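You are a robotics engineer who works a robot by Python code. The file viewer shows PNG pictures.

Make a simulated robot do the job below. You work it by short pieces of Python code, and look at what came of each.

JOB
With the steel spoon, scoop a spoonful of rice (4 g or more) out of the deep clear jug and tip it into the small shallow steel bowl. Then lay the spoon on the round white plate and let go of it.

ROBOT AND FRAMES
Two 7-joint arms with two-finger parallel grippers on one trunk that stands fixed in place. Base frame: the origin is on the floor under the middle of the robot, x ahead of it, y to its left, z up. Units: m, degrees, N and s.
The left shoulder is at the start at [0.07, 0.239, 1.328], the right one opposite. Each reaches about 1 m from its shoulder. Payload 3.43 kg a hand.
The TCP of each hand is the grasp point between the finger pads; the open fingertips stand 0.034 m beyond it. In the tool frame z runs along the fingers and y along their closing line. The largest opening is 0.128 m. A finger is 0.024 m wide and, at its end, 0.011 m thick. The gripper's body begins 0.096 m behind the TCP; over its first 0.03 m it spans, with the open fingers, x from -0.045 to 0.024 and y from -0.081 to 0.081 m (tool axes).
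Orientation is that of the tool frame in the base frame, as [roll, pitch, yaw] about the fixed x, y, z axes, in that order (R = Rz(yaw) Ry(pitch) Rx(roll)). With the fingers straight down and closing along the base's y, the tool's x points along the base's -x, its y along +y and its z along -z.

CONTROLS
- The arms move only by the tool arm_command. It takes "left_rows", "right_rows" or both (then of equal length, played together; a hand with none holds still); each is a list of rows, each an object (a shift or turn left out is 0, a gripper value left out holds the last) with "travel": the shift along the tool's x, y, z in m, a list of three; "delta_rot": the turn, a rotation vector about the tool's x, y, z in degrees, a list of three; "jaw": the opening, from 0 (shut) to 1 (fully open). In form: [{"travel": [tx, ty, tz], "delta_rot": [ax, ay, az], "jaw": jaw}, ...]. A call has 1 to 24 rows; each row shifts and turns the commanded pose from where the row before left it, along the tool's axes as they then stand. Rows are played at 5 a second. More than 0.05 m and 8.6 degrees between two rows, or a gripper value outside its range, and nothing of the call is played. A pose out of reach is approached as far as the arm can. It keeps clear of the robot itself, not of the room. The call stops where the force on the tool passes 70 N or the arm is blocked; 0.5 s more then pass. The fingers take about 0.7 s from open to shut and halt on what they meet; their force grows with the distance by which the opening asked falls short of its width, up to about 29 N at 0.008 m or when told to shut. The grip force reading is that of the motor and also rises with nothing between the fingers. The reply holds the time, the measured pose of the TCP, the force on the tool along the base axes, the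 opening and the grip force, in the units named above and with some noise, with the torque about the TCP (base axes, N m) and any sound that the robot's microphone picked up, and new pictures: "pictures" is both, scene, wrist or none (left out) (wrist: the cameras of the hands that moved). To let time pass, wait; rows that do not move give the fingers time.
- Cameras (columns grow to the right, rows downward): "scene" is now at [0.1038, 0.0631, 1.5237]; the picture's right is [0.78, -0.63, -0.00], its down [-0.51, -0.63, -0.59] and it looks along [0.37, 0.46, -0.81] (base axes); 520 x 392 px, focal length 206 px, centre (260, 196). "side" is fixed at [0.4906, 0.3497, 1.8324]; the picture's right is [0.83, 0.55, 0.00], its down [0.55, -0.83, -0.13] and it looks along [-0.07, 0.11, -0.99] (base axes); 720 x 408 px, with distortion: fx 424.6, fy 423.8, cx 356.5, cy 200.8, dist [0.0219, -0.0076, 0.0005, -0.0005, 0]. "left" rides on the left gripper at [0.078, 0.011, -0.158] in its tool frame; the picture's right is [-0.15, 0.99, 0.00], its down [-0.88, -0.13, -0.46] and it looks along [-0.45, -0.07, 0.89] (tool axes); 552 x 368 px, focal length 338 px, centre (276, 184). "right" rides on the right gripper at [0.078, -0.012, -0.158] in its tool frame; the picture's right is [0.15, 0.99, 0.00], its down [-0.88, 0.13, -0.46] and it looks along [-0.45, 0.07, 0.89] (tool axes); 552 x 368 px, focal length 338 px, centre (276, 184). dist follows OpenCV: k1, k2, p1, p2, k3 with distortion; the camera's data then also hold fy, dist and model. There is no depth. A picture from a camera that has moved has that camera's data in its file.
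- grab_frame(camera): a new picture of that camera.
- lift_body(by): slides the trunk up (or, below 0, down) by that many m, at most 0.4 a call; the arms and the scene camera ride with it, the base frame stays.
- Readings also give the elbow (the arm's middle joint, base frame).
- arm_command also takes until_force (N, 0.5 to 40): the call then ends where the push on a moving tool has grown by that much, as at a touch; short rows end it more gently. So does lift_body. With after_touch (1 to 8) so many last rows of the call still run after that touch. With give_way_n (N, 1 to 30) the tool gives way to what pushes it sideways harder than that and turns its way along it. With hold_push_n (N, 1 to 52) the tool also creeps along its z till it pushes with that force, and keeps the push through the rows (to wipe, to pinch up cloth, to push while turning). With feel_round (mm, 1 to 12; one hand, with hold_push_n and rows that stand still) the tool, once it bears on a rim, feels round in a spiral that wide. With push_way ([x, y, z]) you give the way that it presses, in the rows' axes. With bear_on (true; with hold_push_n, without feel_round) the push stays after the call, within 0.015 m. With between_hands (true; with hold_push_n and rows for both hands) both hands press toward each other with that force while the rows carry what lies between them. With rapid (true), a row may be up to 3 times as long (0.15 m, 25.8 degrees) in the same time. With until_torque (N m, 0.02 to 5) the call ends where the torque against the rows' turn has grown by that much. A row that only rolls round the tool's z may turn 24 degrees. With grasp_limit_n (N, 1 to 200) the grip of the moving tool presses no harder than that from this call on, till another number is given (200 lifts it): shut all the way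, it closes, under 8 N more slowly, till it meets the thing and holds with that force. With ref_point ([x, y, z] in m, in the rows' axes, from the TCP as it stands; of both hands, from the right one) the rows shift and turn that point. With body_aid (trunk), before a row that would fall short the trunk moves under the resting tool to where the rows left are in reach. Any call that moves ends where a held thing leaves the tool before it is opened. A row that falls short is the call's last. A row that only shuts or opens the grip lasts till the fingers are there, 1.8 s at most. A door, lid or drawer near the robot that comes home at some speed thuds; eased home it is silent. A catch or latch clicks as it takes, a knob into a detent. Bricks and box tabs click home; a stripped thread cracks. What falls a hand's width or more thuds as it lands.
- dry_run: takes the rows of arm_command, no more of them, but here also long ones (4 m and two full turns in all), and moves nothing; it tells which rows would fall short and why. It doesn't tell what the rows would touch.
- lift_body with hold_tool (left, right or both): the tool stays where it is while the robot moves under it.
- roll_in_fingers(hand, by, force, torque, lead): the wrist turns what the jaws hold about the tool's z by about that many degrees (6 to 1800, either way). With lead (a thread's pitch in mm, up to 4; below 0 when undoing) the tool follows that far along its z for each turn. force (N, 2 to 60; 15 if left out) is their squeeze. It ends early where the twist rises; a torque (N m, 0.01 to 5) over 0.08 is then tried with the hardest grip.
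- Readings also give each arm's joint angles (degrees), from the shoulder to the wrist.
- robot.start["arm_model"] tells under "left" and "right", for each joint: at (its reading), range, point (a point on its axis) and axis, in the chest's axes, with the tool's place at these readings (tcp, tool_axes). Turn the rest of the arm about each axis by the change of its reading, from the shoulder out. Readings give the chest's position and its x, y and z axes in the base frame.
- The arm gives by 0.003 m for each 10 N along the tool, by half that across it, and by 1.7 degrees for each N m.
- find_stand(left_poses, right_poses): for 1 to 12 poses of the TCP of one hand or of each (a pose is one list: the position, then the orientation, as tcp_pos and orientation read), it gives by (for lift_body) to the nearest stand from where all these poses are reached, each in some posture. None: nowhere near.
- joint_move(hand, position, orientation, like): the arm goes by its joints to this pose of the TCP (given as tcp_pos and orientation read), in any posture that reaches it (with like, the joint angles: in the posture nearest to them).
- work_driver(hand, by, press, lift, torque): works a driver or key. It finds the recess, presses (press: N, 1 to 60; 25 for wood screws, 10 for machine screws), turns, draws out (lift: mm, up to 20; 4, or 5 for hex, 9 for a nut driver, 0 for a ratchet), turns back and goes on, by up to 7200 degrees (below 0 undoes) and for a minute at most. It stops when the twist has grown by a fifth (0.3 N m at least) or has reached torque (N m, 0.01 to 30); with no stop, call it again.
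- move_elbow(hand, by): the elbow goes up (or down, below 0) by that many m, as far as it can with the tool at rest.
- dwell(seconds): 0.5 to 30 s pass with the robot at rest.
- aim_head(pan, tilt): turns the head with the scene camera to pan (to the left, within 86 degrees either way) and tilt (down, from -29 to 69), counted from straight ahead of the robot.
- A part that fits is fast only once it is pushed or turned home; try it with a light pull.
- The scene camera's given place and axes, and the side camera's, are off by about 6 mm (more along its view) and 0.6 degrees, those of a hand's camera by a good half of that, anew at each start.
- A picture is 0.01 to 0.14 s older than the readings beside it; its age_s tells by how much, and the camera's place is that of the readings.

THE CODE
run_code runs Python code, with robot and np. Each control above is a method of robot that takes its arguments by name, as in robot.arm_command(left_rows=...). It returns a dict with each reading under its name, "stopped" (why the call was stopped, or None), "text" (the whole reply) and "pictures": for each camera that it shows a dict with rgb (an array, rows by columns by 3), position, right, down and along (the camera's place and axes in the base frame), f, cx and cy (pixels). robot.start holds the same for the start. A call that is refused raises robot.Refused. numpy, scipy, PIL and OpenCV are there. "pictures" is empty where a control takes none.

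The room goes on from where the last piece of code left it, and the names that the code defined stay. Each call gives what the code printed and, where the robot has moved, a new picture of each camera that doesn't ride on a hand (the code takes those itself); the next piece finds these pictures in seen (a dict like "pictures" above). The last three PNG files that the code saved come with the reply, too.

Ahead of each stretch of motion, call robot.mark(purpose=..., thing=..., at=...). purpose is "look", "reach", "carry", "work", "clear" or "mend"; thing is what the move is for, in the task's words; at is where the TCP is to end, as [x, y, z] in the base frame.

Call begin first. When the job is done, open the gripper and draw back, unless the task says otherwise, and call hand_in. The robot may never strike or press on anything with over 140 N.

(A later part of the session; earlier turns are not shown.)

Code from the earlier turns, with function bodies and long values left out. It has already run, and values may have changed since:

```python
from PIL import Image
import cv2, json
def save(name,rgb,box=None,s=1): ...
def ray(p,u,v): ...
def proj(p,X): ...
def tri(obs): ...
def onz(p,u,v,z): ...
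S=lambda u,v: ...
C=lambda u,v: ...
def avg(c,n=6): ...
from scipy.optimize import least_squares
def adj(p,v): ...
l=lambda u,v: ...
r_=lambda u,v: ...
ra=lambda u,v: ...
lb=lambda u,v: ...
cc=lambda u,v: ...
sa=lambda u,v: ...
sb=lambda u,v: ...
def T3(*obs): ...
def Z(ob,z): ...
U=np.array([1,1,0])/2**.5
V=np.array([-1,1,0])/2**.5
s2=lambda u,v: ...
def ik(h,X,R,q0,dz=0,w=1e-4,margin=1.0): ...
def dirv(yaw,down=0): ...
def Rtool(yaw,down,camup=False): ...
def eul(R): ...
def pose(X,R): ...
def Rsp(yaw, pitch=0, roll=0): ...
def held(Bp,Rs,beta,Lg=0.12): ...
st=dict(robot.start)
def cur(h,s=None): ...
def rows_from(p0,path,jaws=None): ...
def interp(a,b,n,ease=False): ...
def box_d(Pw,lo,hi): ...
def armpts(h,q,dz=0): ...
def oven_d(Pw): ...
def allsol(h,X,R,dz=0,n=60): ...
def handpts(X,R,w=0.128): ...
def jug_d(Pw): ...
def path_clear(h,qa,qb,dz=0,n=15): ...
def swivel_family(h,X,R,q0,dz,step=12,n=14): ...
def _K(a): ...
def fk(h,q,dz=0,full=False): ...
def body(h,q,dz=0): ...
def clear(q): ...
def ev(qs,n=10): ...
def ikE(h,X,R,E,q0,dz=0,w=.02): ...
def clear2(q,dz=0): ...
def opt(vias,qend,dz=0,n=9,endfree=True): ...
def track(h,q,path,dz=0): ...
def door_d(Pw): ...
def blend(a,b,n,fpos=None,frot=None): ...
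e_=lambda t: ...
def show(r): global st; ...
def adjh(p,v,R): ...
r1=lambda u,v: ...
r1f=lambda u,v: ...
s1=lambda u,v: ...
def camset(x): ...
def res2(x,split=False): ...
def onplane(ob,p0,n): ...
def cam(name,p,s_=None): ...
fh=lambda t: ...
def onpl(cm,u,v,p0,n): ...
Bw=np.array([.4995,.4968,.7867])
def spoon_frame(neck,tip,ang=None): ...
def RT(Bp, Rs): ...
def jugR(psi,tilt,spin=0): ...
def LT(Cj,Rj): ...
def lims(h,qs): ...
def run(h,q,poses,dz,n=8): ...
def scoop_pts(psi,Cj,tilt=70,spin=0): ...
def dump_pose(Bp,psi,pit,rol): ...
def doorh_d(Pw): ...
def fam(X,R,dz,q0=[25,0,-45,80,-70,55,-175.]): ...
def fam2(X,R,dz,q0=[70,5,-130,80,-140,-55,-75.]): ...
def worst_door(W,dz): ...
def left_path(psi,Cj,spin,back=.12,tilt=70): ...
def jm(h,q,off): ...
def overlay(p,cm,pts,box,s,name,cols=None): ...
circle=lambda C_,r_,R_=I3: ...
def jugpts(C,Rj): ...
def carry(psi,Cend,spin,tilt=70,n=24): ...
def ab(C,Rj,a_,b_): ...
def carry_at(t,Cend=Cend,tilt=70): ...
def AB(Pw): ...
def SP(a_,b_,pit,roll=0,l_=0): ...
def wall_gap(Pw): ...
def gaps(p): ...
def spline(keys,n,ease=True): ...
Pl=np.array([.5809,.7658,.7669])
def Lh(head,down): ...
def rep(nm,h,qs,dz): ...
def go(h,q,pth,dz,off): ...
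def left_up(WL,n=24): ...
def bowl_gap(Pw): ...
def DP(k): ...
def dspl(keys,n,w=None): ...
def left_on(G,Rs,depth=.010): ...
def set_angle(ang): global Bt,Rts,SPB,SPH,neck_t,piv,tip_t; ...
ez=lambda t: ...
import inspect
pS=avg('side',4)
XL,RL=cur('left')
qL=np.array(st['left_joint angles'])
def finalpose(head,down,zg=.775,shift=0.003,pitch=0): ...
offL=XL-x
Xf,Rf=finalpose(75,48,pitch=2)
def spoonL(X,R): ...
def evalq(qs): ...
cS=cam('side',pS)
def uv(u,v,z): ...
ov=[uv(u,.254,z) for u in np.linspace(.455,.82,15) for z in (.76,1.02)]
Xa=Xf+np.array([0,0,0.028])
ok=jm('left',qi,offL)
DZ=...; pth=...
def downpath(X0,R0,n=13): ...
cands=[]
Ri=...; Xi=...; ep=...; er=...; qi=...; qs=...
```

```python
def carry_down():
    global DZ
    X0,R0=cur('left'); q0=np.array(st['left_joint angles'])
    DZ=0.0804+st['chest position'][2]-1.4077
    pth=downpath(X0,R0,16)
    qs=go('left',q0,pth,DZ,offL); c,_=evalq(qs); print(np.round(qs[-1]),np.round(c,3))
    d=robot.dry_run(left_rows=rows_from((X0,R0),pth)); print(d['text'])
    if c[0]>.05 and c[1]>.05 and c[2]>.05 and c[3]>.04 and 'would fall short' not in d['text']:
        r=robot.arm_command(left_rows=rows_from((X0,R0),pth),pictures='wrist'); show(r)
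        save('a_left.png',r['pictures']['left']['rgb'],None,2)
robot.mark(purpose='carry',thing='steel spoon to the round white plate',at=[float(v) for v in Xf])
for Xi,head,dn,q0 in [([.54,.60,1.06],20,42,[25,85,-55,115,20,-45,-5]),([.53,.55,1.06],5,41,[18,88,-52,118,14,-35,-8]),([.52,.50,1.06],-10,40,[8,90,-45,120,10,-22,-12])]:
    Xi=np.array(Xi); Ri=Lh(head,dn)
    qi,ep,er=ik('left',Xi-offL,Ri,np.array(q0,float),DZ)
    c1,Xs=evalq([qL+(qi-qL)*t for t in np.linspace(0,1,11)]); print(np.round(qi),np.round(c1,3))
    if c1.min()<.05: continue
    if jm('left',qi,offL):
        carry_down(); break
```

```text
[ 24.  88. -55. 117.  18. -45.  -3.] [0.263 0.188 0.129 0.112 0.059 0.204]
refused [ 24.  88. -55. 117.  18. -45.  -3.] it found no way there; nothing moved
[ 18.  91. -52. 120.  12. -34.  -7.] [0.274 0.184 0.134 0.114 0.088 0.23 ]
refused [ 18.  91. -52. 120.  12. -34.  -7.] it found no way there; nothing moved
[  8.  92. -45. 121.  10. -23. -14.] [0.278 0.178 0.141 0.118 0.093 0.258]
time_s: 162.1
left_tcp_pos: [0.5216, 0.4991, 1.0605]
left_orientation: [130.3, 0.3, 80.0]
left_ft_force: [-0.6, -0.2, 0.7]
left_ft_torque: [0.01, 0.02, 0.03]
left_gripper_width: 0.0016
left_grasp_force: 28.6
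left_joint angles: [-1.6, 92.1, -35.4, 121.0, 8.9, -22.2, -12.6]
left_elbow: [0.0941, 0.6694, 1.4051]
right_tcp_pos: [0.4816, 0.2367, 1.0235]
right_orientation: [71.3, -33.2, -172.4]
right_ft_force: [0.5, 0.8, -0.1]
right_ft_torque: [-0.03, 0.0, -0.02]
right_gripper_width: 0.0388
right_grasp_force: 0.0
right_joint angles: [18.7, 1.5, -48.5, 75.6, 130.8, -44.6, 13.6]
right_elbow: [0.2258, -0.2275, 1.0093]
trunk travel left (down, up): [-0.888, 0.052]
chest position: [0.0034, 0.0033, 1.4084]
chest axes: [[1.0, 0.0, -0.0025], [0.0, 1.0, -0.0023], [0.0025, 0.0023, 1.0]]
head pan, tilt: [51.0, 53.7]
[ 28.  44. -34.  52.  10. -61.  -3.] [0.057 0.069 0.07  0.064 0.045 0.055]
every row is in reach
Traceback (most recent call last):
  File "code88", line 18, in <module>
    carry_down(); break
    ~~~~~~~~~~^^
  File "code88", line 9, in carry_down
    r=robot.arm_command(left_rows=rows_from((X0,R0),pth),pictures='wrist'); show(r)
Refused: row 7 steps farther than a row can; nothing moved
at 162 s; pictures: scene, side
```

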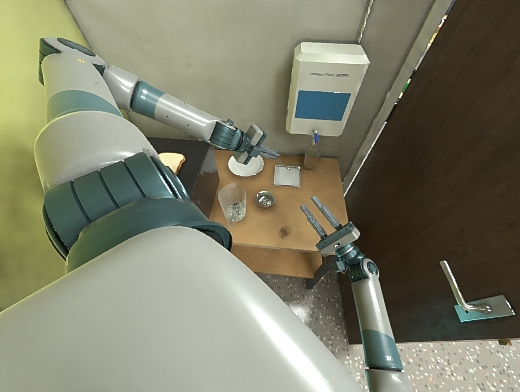

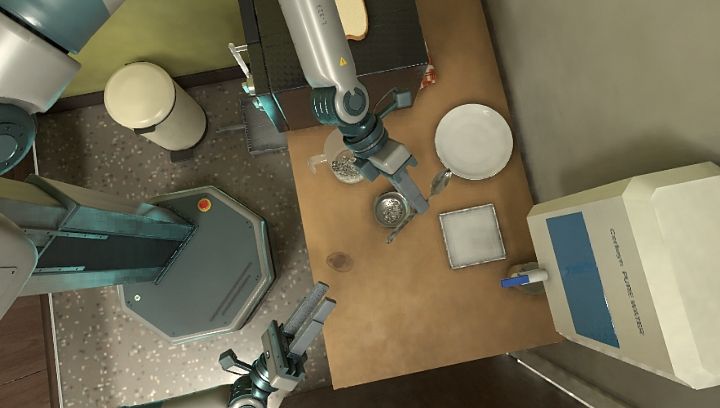

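```python
Xf,Rf=finalpose(79,48,pitch=2); Xa=Xf+np.array([0,0,0.028])
X0,R0=cur('left'); q0=np.array(st['left_joint angles'])
pth=downpath(X0,R0,21); rows=rows_from((X0,R0),pth)
print(max(np.linalg.norm(r['travel']) for r in rows),max(np.linalg.norm(r['delta_rot']) for r in rows))
qs=go('left',q0,pth,DZ,offL); c,_=evalq(qs); print(np.round(qs[-1]),np.round(c,3))
d=robot.dry_run(left_rows=rows); print(d['text'])
if c[0]>.05 and c[1]>.05 and c[2]>.05 and c[3]>.04 and 'would fall short' not in d['text']:
    robot.mark(purpose='carry',thing='steel spoon to the round white plate',at=[float(v) for v in Xf])
    r=robot.arm_command(left_rows=rows,pictures='wrist'); show(r)
    save('a_left.png',r['pictures']['left']['rgb'],None,2)
```

```text
0.026496245804480487 7.143949297061702
[ 30.  43. -33.  49.   9. -63.  -1.] [0.06  0.072 0.073 0.067 0.043 0.049]
every row is in reach
time_s: 166.7
left_tcp_pos: [0.581, 0.751, 0.8219]
left_orientation: [137.8, -2.0, 168.9]
left_ft_force: [-0.3, -0.4, -0.2]
left_ft_torque: [0.01, 0.01, -0.02]
left_gripper_width: 0.0016
left_grasp_force: 29.0
left_joint angles: [29.2, 42.9, -33.1, 49.0, 8.7, -62.7, -1.0]
left_elbow: [0.2543, 0.5195, 1.1374]
right_tcp_pos: [0.4815, 0.2367, 1.0234]
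right_orientation: [71.3, -33.2, -172.4]
right_ft_force: [0.9, 0.0, 0.8]
right_ft_torque: [-0.01, -0.01, -0.01]
right_gripper_width: 0.0388
right_grasp_force: 0.0
right_joint angles: [18.7, 1.5, -48.5, 75.7, 130.7, -44.5, 13.6]
right_elbow: [0.2289, -0.2298, 1.0069]
left joints allow a turn about the tool's z of: [190.0, -220.0]
trunk travel left (down, up): [-0.888, 0.052]
chest position: [0.0035, 0.0037, 1.4086]
chest axes: [[1.0, 0.0, -0.0032], [0.0, 1.0, -0.0021], [0.0032, 0.0021, 1.0]]
head pan, tilt: [51.0, 53.7]
at 167 s; pictures: scene, side, a_left.png
```

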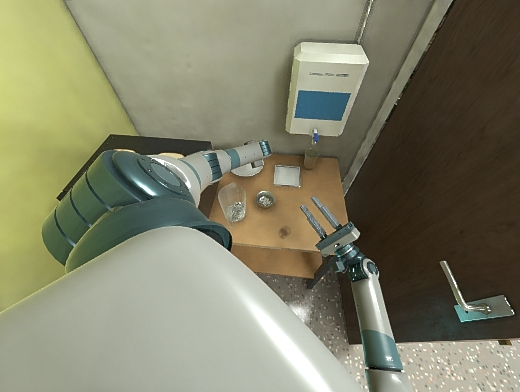

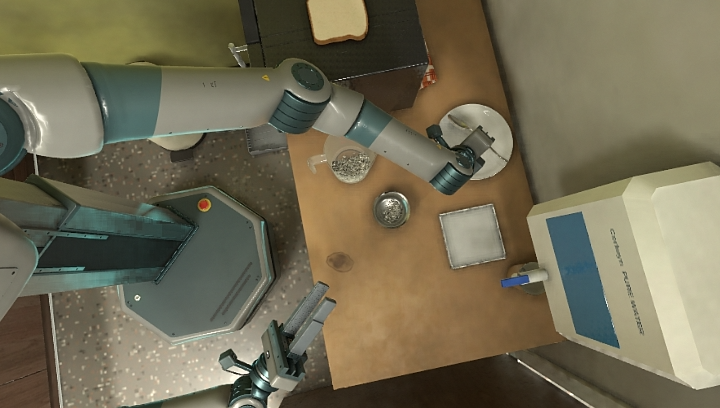

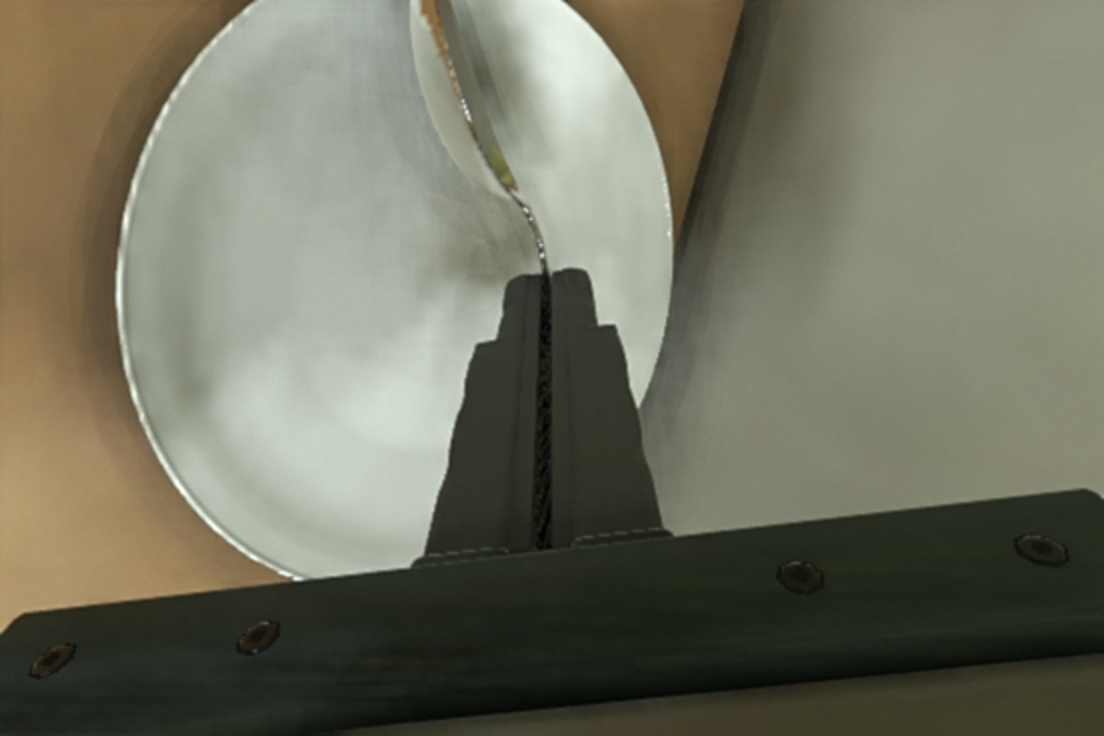

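```python
pS=avg('side',4); pL=avg('left',4); X0,R0=cur('left')
overlay(pS,cam('side',pS),[circle(Pl,.101),spoonL(X0,R0),spoonL(Xf,Rf)],(410,80,540,210),7,'a_ov.png')
overlay(pL,cam('left',pL),[circle(Pl,.101),spoonL(X0,R0),spoonL(Xf,Rf)],(0,0,552,368),2,'a_ov2.png')
```

```text
at 167 s; pictures: a_ov.png, a_ov2.png
```

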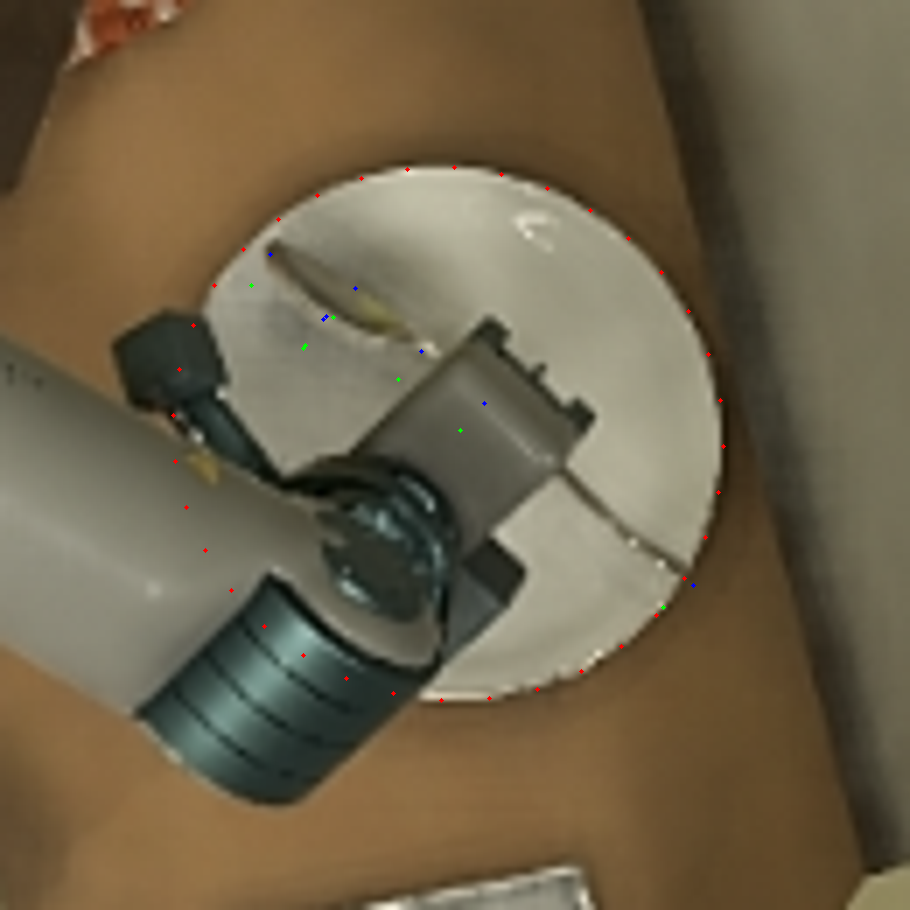

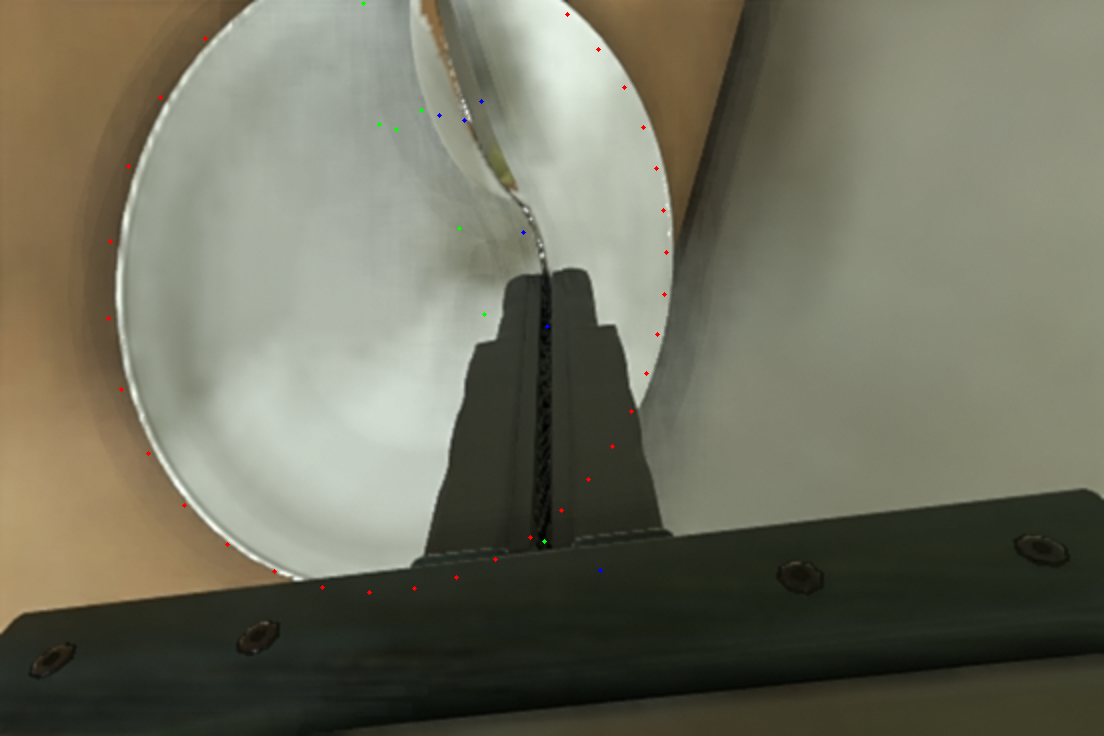

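```python
X0,R0=cur('left')
Xe=np.array([X0[0],X0[1]+0.001,Xf[2]-0.002])
fr=np.array([.14,.30,.46,.60,.71,.80,.87,.92,.96,1.0])
pth=[(X0+(Xe-X0)*f,R0) for f in fr]
robot.mark(purpose='carry',thing='steel spoon onto the round white plate',at=[float(v) for v in Xe])
r=robot.arm_command(left_rows=rows_from((X0,R0),pth),until_force=2.0,pictures='wrist'); show(r)
save('a_left.png',r['pictures']['left']['rgb'],None,2)
```

```text
time_s: 168.3
left_tcp_pos: [0.5805, 0.7513, 0.8039]
left_orientation: [137.8, -2.0, 168.8]
left_ft_force: [0.3, 0.4, 0.3]
left_ft_torque: [-0.01, 0.01, -0.01]
left_gripper_width: 0.0016
left_grasp_force: 29.0
left_joint angles: [30.2, 41.0, -33.6, 44.1, 7.6, -59.6, -0.9]
left_elbow: [0.2635, 0.5085, 1.1326]
right_tcp_pos: [0.4816, 0.237, 1.0234]
right_orientation: [71.3, -33.2, -172.4]
right_ft_force: [-0.9, -0.2, -0.4]
right_ft_torque: [-0.03, 0.01, 0.01]
right_gripper_width: 0.0388
right_grasp_force: 0.1
right_joint angles: [18.7, 1.5, -48.5, 75.7, 130.7, -44.5, 13.6]
right_elbow: [0.2267, -0.2274, 1.0118]
left joints allow a turn about the tool's z of: [190.0, -210.0]
trunk travel left (down, up): [-0.888, 0.052]
chest position: [0.0036, 0.0038, 1.4085]
chest axes: [[1.0, -0.0001, -0.0033], [0.0001, 1.0, -0.0022], [0.0033, 0.0022, 1.0]]
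head pan, tilt: [51.0, 53.7]
stopped in row 6 (left hand): the force on the tool changed by as much as was asked; the commanded pose now lies on the row's line, as far along as the tool got
at 168 s; pictures: scene, side, a_left.png
```

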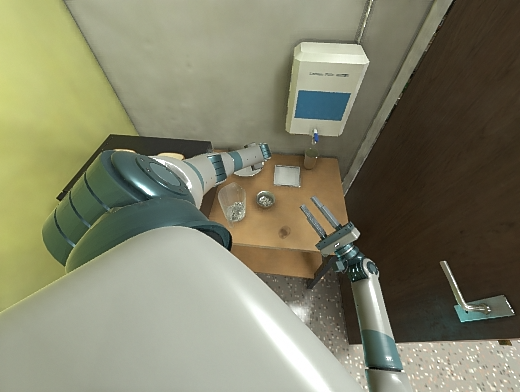

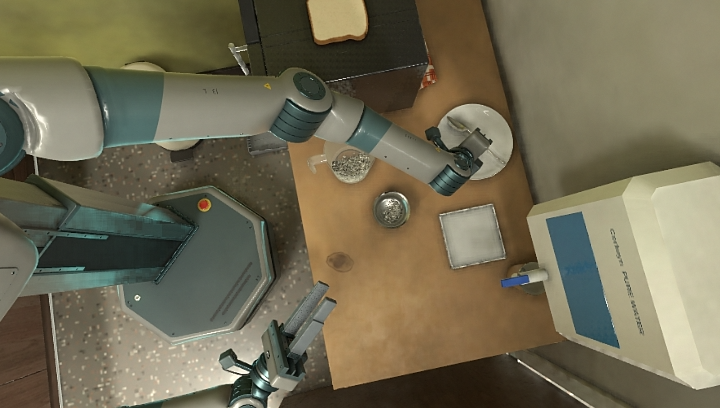

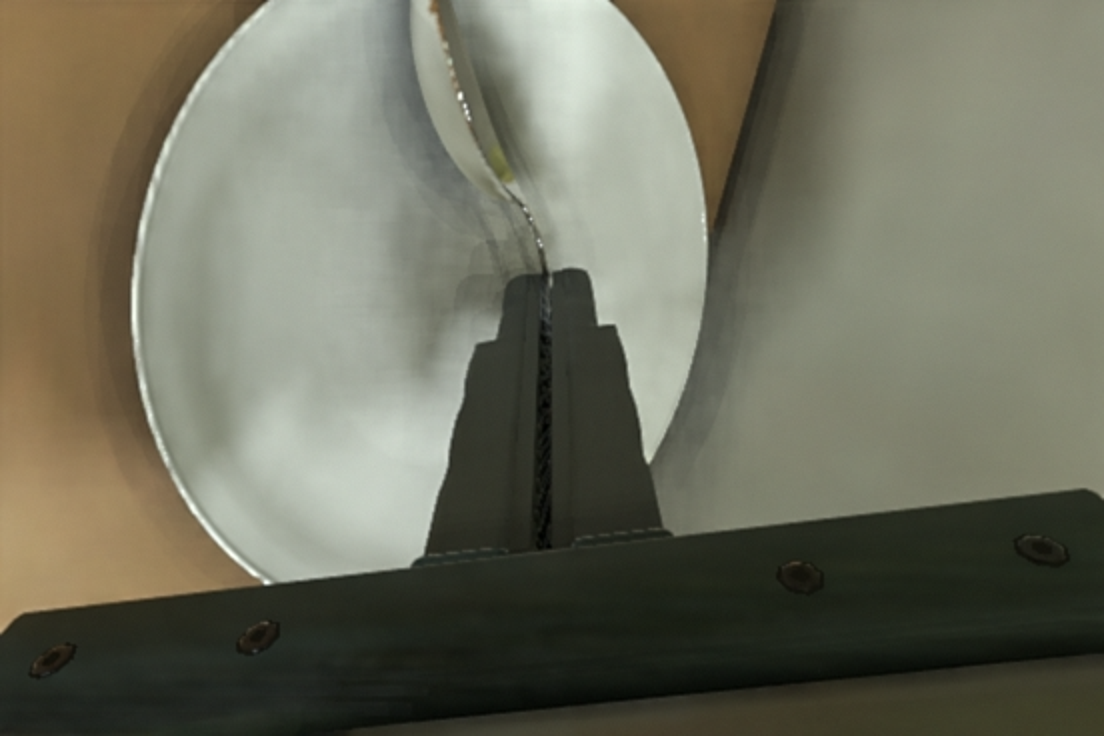

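```python
pL0=pL; cL0=cam('left',pL0,{'left_tcp_pos':[0.581,0.751,0.8219],'left_orientation':[137.8,-2.0,168.9]})
pL=avg('left',8); pS=avg('side',6); cL=cam('left',pL); cS=cam('side',pS)
def enh(a,box,s,lo=90,hi=230):
    im=np.array(Image.fromarray(a).crop(box).resize(((box[2]-box[0])*s,(box[3]-box[1])*s),Image.BICUBIC)).astype(float)
    return np.clip((im-lo)/(hi-lo)*255,0,255).astype(np.uint8)
Image.fromarray(np.hstack([enh(pL0['rgb'],(160,0,310,190),4),enh(pL['rgb'],(160,0,310,190),4)])).save('a_cmp.png')
save('a_s.png',pS['rgb'],(410,80,540,210),7)
# rim fit
def rimpts(p,cm,C,r,angs,dr=0.012):
    g=cv2.GaussianBlur(p['rgb'].astype(np.float32),(0,0),0.7); f=g[:,:,2]; out=[]
    for a in angs:
        rs=np.linspace(r-dr,r+dr,49); P=np.c_[C[0]+rs*np.cos(a),C[1]+rs*np.sin(a),np.full(49,C[2])]
        uvp=proj(cm,P)
        if uvp.min()<2 or uvp[:,0].max()>g.shape[1]-3 or uvp[:,1].max()>g.shape[0]-3: continue
        v=cv2.remap(f,uvp[None,:,0].astype(np.float32)-.5,uvp[None,:,1].astype(np.float32)-.5,cv2.INTER_LINEAR)[0]
        if v[:8].min()<110 or v[-8:].max()>110 or v[-8:].min()<25: continue
        k=np.argmin(np.diff(v)); out.append((uvp[k]+uvp[k+1])/2)
    return np.array(out)
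angs=np.radians(np.arange(0,360,4))
obs=[(cm,rimpts(p,cm,Pl,.101,angs)) for p,cm in [(pL0,cL0),(pL,cL),(pS,cS)]]
print([len(o[1]) for o in obs])
def fres(x,ob):
    o=[]
    for cm,pp in ob:
        Q=np.array([onz(cm,*q,x[2]) if False else onz(cm,q,x[2]) for q in pp]); o+=list(np.hypot(Q[:,0]-x[0],Q[:,1]-x[1])-x[3])
    return np.array(o)
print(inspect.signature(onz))
for ob in [obs,obs[:2],obs[1:]]:
    s=least_squares(fres,[*Pl,.101],args=(ob,),loss='soft_l1',f_scale=.0005); print(np.round(s.x,4),np.median(abs(s.fun)))
```

```text
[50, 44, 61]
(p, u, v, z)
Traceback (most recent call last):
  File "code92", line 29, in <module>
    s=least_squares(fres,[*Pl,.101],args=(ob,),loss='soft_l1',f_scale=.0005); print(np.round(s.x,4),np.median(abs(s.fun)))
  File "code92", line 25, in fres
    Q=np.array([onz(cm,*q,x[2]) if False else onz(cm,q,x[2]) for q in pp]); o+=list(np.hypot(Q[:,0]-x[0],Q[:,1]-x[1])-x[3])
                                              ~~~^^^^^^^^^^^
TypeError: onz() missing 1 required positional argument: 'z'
at 168 s; pictures: a_cmp.png, a_s.png
```

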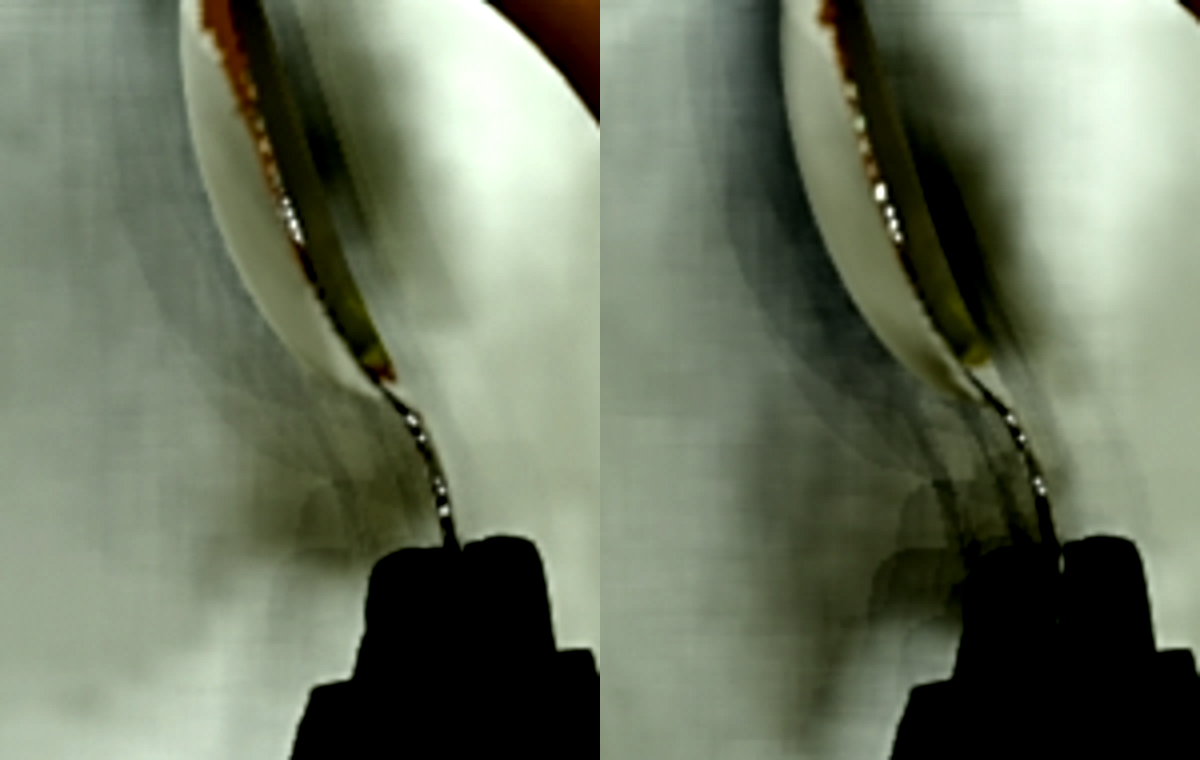

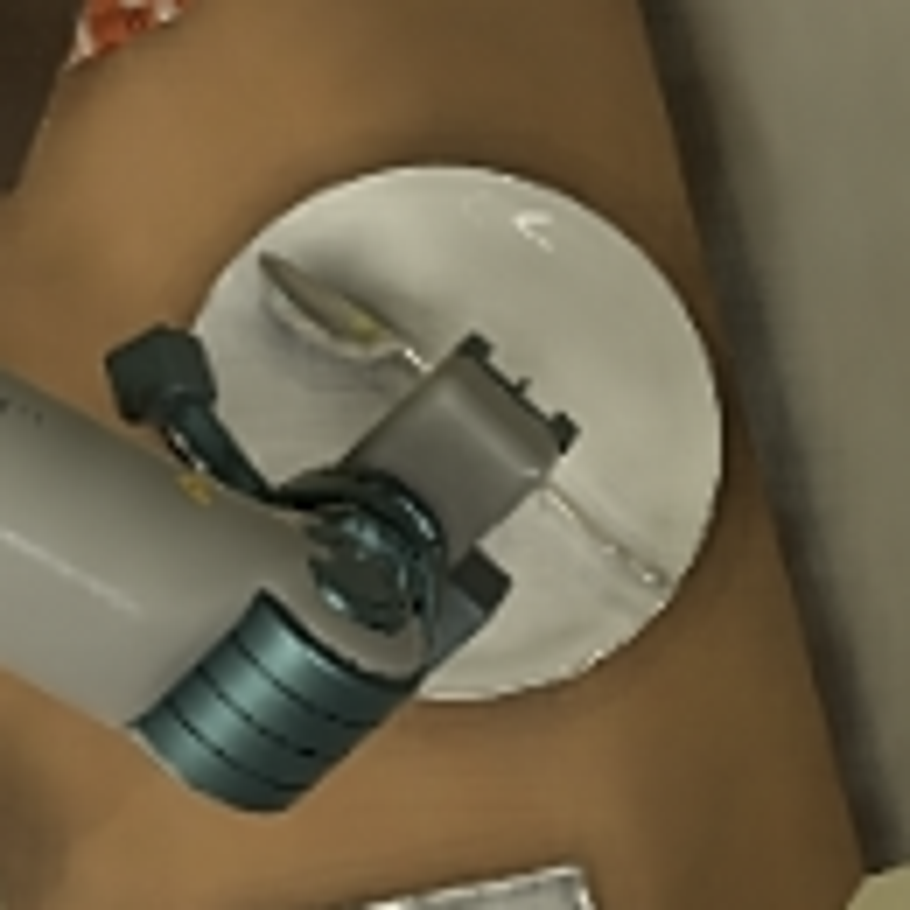

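```python
def fres(x,ob):
    o=[]
    for cm,pp in ob:
        Q=np.array([onz(cm,q[0],q[1],x[2]) for q in pp]); o+=list(np.hypot(Q[:,0]-x[0],Q[:,1]-x[1])-x[3])
    return np.array(o)
for ob in [obs,obs[:2],obs[1:]]:
    s=least_squares(fres,[*Pl,.101],args=(ob,),loss='soft_l1',f_scale=.0005); print(np.round(s.x,4),np.median(abs(s.fun)))
X0,R0=cur('left')
# bowl neck and tip
def toolpt(P): return np.round(R0.T@(P-X0),4)
nk=tri([(cL,160+(980-600)/4,385/4),(cS,410+400/7,80+348/7)]); print('neck',nk)
overlay(pS,cS,[circle(Pl,.101),spoonL(X0,R0)],(410,80,540,210),7,'a_ov.png')
```

```text
[0.5798 0.7648 0.7747 0.0988] 0.0006302864453367751
[0.5691 0.7548 0.7932 0.0877] 0.00031171487721320945
[0.58   0.7646 0.7755 0.0986] 0.00066473484349798
neck (array([0.5486, 0.7801, 0.7757]), [0.0008, 0.0008])
at 168 s; pictures: a_ov.png
```

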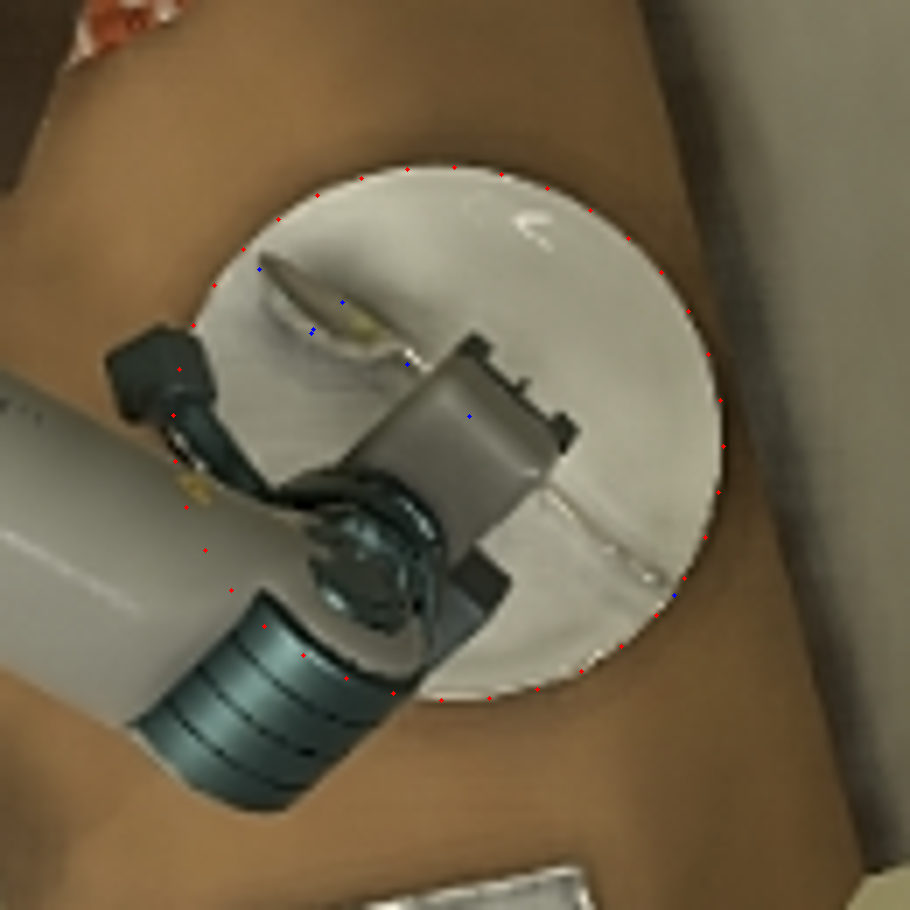

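```python
X0,R0=cur('left'); z=R0[:,2]; up=np.array([0,0,1.])
d=[0,0,0,.002,.007,.015,.027,.044,.065,.087,.105,.117,.122]
h=[0,0,0,0,0,0,.001,.004,.009,.016,.022,.026,.028]
jw=[.06,.12,.12,.12,.12,.12,.14,.22,.36,.5,.6,.6,.6]
pth=[(X0-z*a+up*b,R0) for a,b in zip(d,h)]
qs=go('left',np.array(st['left_joint angles']),pth,DZ,offL); c,_=evalq(qs); print(np.round(qs[-1]),np.round(c,3))
robot.mark(purpose='clear',thing='steel spoon on the round white plate',at=[float(v) for v in pth[-1][0]])
r=robot.arm_command(left_rows=rows_from((X0,R0),pth,jw),pictures='wrist'); show(r)
save('a_left.png',r['pictures']['left']['rgb'],None,2)
```

```text
[ 23.  50. -30.  82.  12. -88.   3.] [0.062 0.085 0.09  0.069 0.055 0.049]
time_s: 172.4
left_tcp_pos: [0.5683, 0.6702, 0.9229]
left_orientation: [137.7, -1.9, 168.7]
left_ft_force: [-0.7, 0.0, 0.3]
left_ft_torque: [-0.03, -0.01, 0.02]
left_gripper_width: 0.0769
left_grasp_force: 0.0
left_joint angles: [22.6, 49.7, -29.6, 82.0, 11.1, -87.7, 3.4]
left_elbow: [0.2063, 0.5558, 1.1522]
right_tcp_pos: [0.4816, 0.2367, 1.0235]
right_orientation: [71.3, -33.2, -172.4]
right_ft_force: [0.5, -0.4, -0.3]
right_ft_torque: [0.03, 0.01, 0.01]
right_gripper_width: 0.0388
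right_grasp_force: 0.1
right_joint angles: [18.7, 1.5, -48.5, 75.7, 130.7, -44.5, 13.6]
right_elbow: [0.2267, -0.2274, 1.0118]
left joints allow a turn about the tool's z of: [200.0, -360.0]
trunk travel left (down, up): [-0.888, 0.052]
chest position: [0.0032, 0.0036, 1.4086]
chest axes: [[1.0, 0.0, -0.003], [0.0, 1.0, -0.002], [0.003, 0.002, 1.0]]
head pan, tilt: [51.0, 53.7]
at 172 s; pictures: scene, side, a_left.png
```

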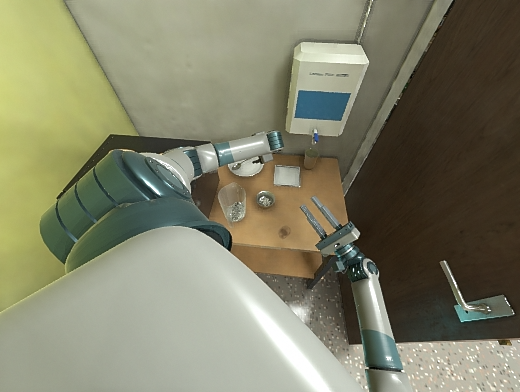

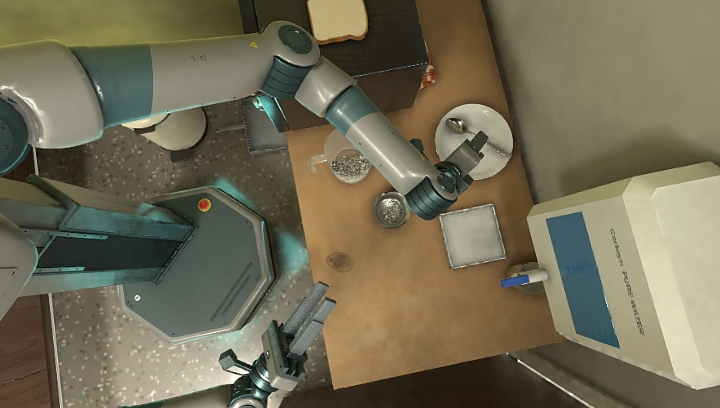

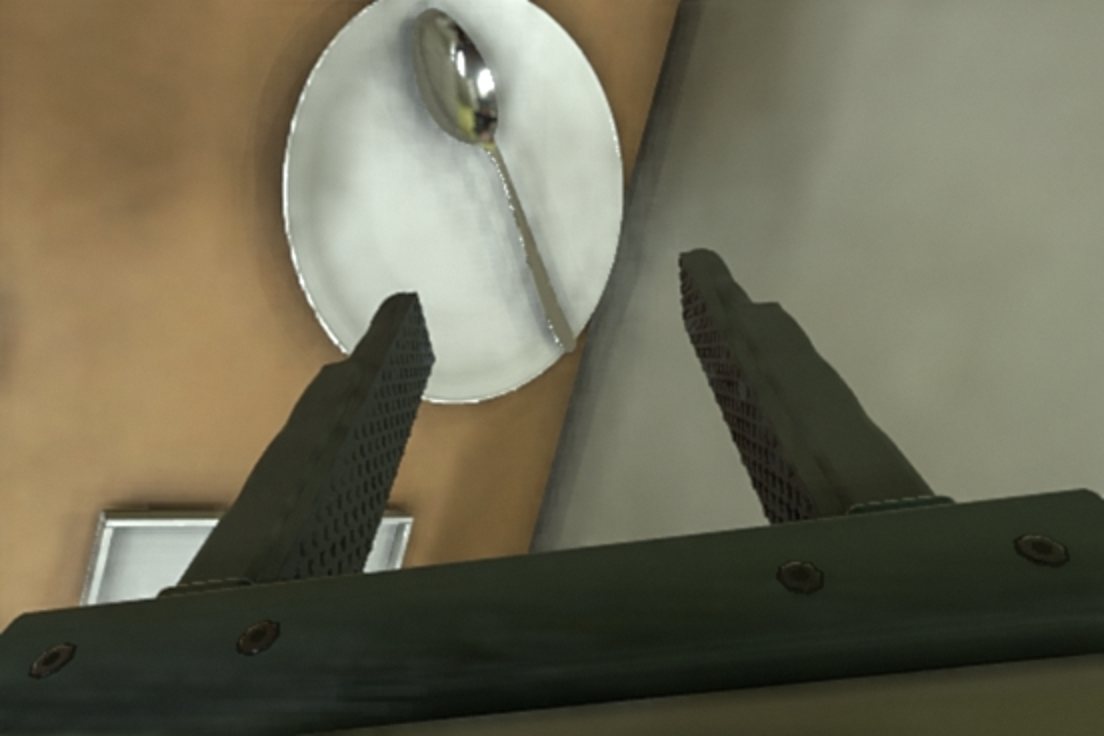

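```python
pS=avg('side',10); pC=avg('scene',10); pR=avg('right',6)
s0=robot.start['pictures']['side']['rgb']
box=(270,60,560,330)
A=Image.fromarray(s0).crop(box).resize((725,675),Image.BICUBIC); B=Image.fromarray(pS['rgb']).crop(box).resize((725,675),Image.BICUBIC)
Image.fromarray(np.hstack([np.array(A),np.array(B)])).save('f_cmp.png')
a=np.array(Image.fromarray(pS['rgb']).crop((300,125,430,245)).resize((780,720),Image.LANCZOS)); b=np.array(Image.fromarray(pC['rgb']).crop((210,160,300,243)).resize((780,720),Image.LANCZOS))
Image.fromarray(np.hstack([a,b])).save('f_bowl.png')
save('f_right.png',pR['rgb'],None,2.2)
```

```text
at 172 s; pictures: f_cmp.png, f_bowl.png, f_right.png
```

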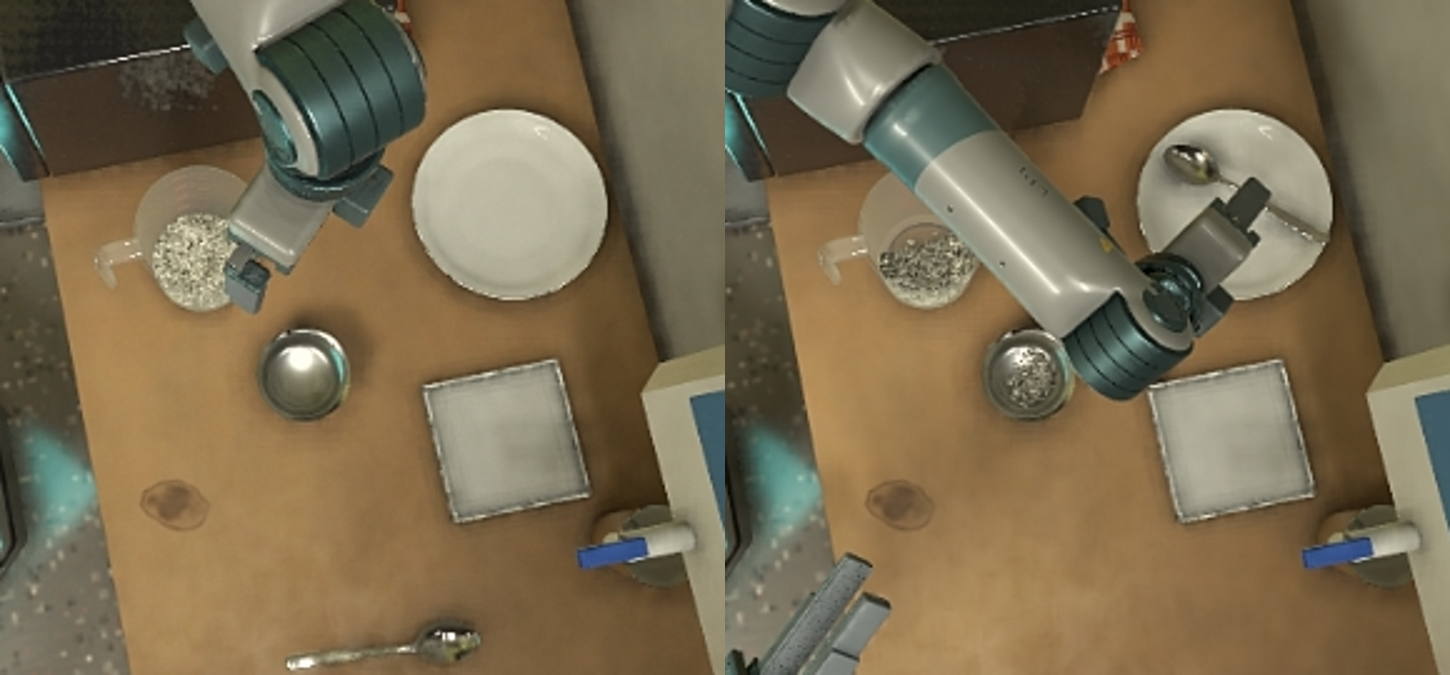

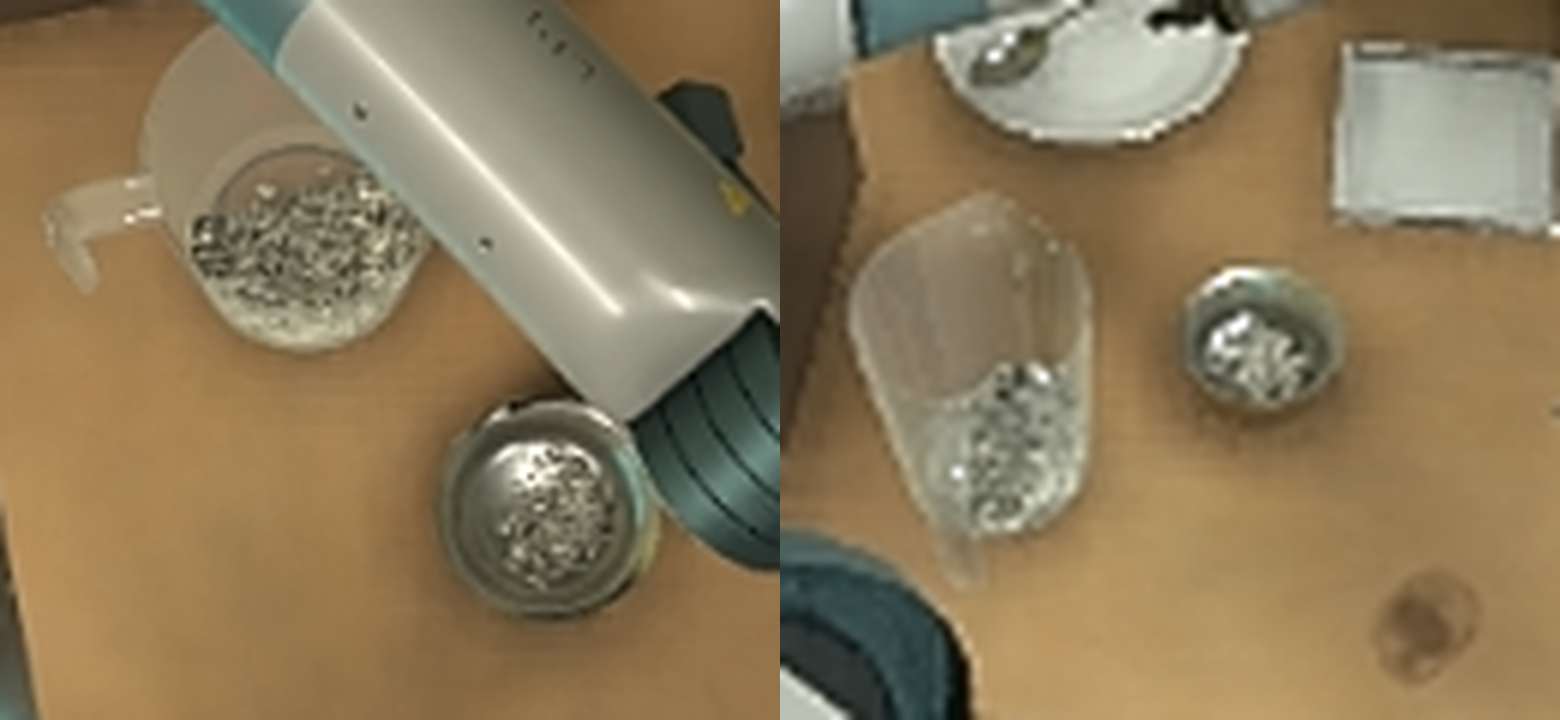

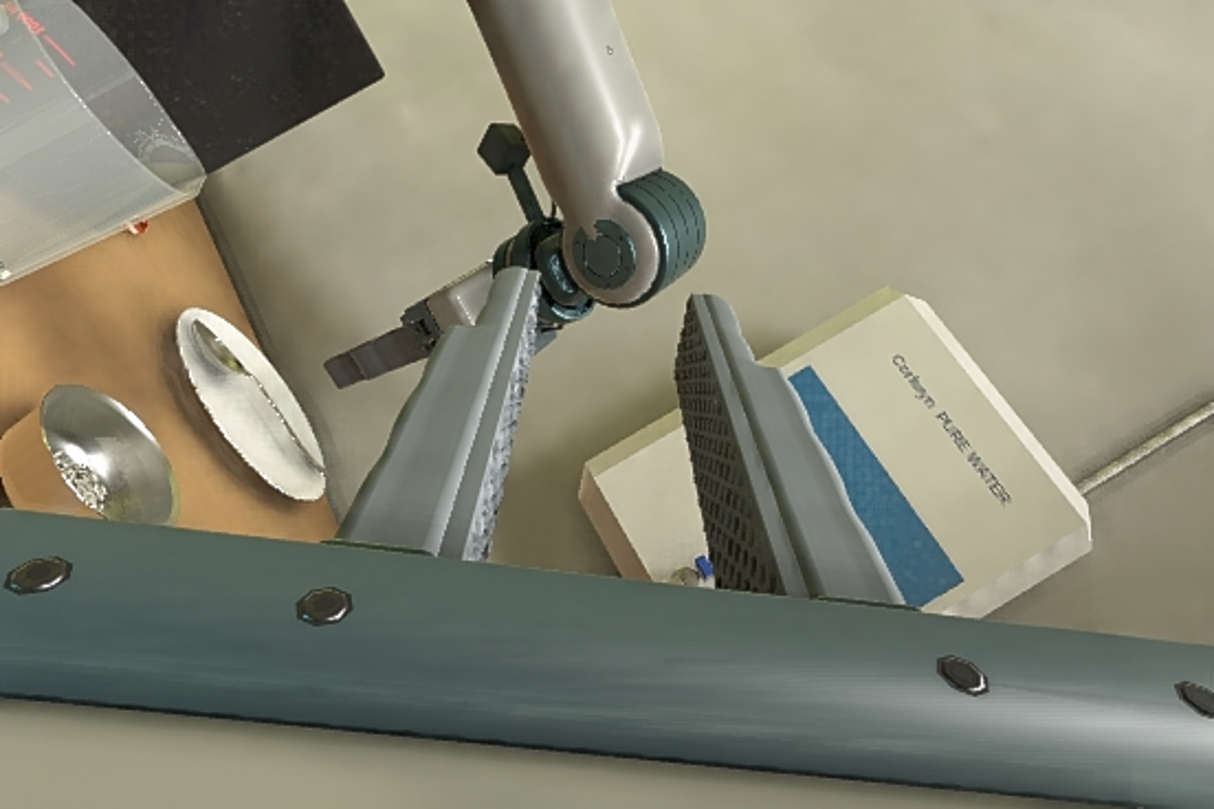

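```python
import glob,os
print([os.path.basename(f) for f in sorted(glob.glob('*.png'),key=os.path.getmtime)][-60:])
pR=avg('right',12); cR=cam('right',pR); cS=cam('side',pS); cC=cam('scene',pC)
print(np.round(cR['position'],3), np.degrees(np.arctan2(cR['position'][2]-.76,np.hypot(*(np.array(cR['position'][:2])-Bw[:2])))))
# outline of the rice patch in the side picture
out=[(500,500),(508,550),(535,588),(575,585),(608,550),(615,500),(595,462),(555,445),(520,462)]
P=np.array([onz(cS,300+u/6,125+v/6,.755) for u,v in out]); print(np.round(P,3),'area cm2',cv2.contourArea((P[:,:2]*100).astype(np.float32)))
c=P.mean(0)
col=[[c[0],c[1],z] for z in (.753,.758,.763,.768,.773)]
overlay(pR,cR,[circle(Bw,.047),P,col],(0,165,95,250),10,'f_r.png')
save('f_r0.png',pR['rgb'],(0,165,95,250),10)
```

```text
['left0.png', 'side0.png', 'scene0.png', 'right0.png', 'a.png', 'b.png', 'c.png', 'a_side.png', 'a_scene.png', 'a_ov2.png', 'a_cmp.png', 'a_s.png', 'a_ov.png', 'a_left.png', 'f_cmp.png', 'f_bowl.png', 'f_right.png']
[0.407 0.08  1.014] 30.736858997165598
[[0.48  0.493 0.755]
 [0.495 0.477 0.755]
 [0.513 0.47  0.755]
 [0.526 0.48  0.755]
 [0.53  0.5   0.755]
 [0.521 0.52  0.755]
 [0.505 0.529 0.755]
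 [0.487 0.526 0.755]
 [0.478 0.511 0.755]] area cm2 22.18690398678882
at 172 s; pictures: f_r.png, f_r0.png
```

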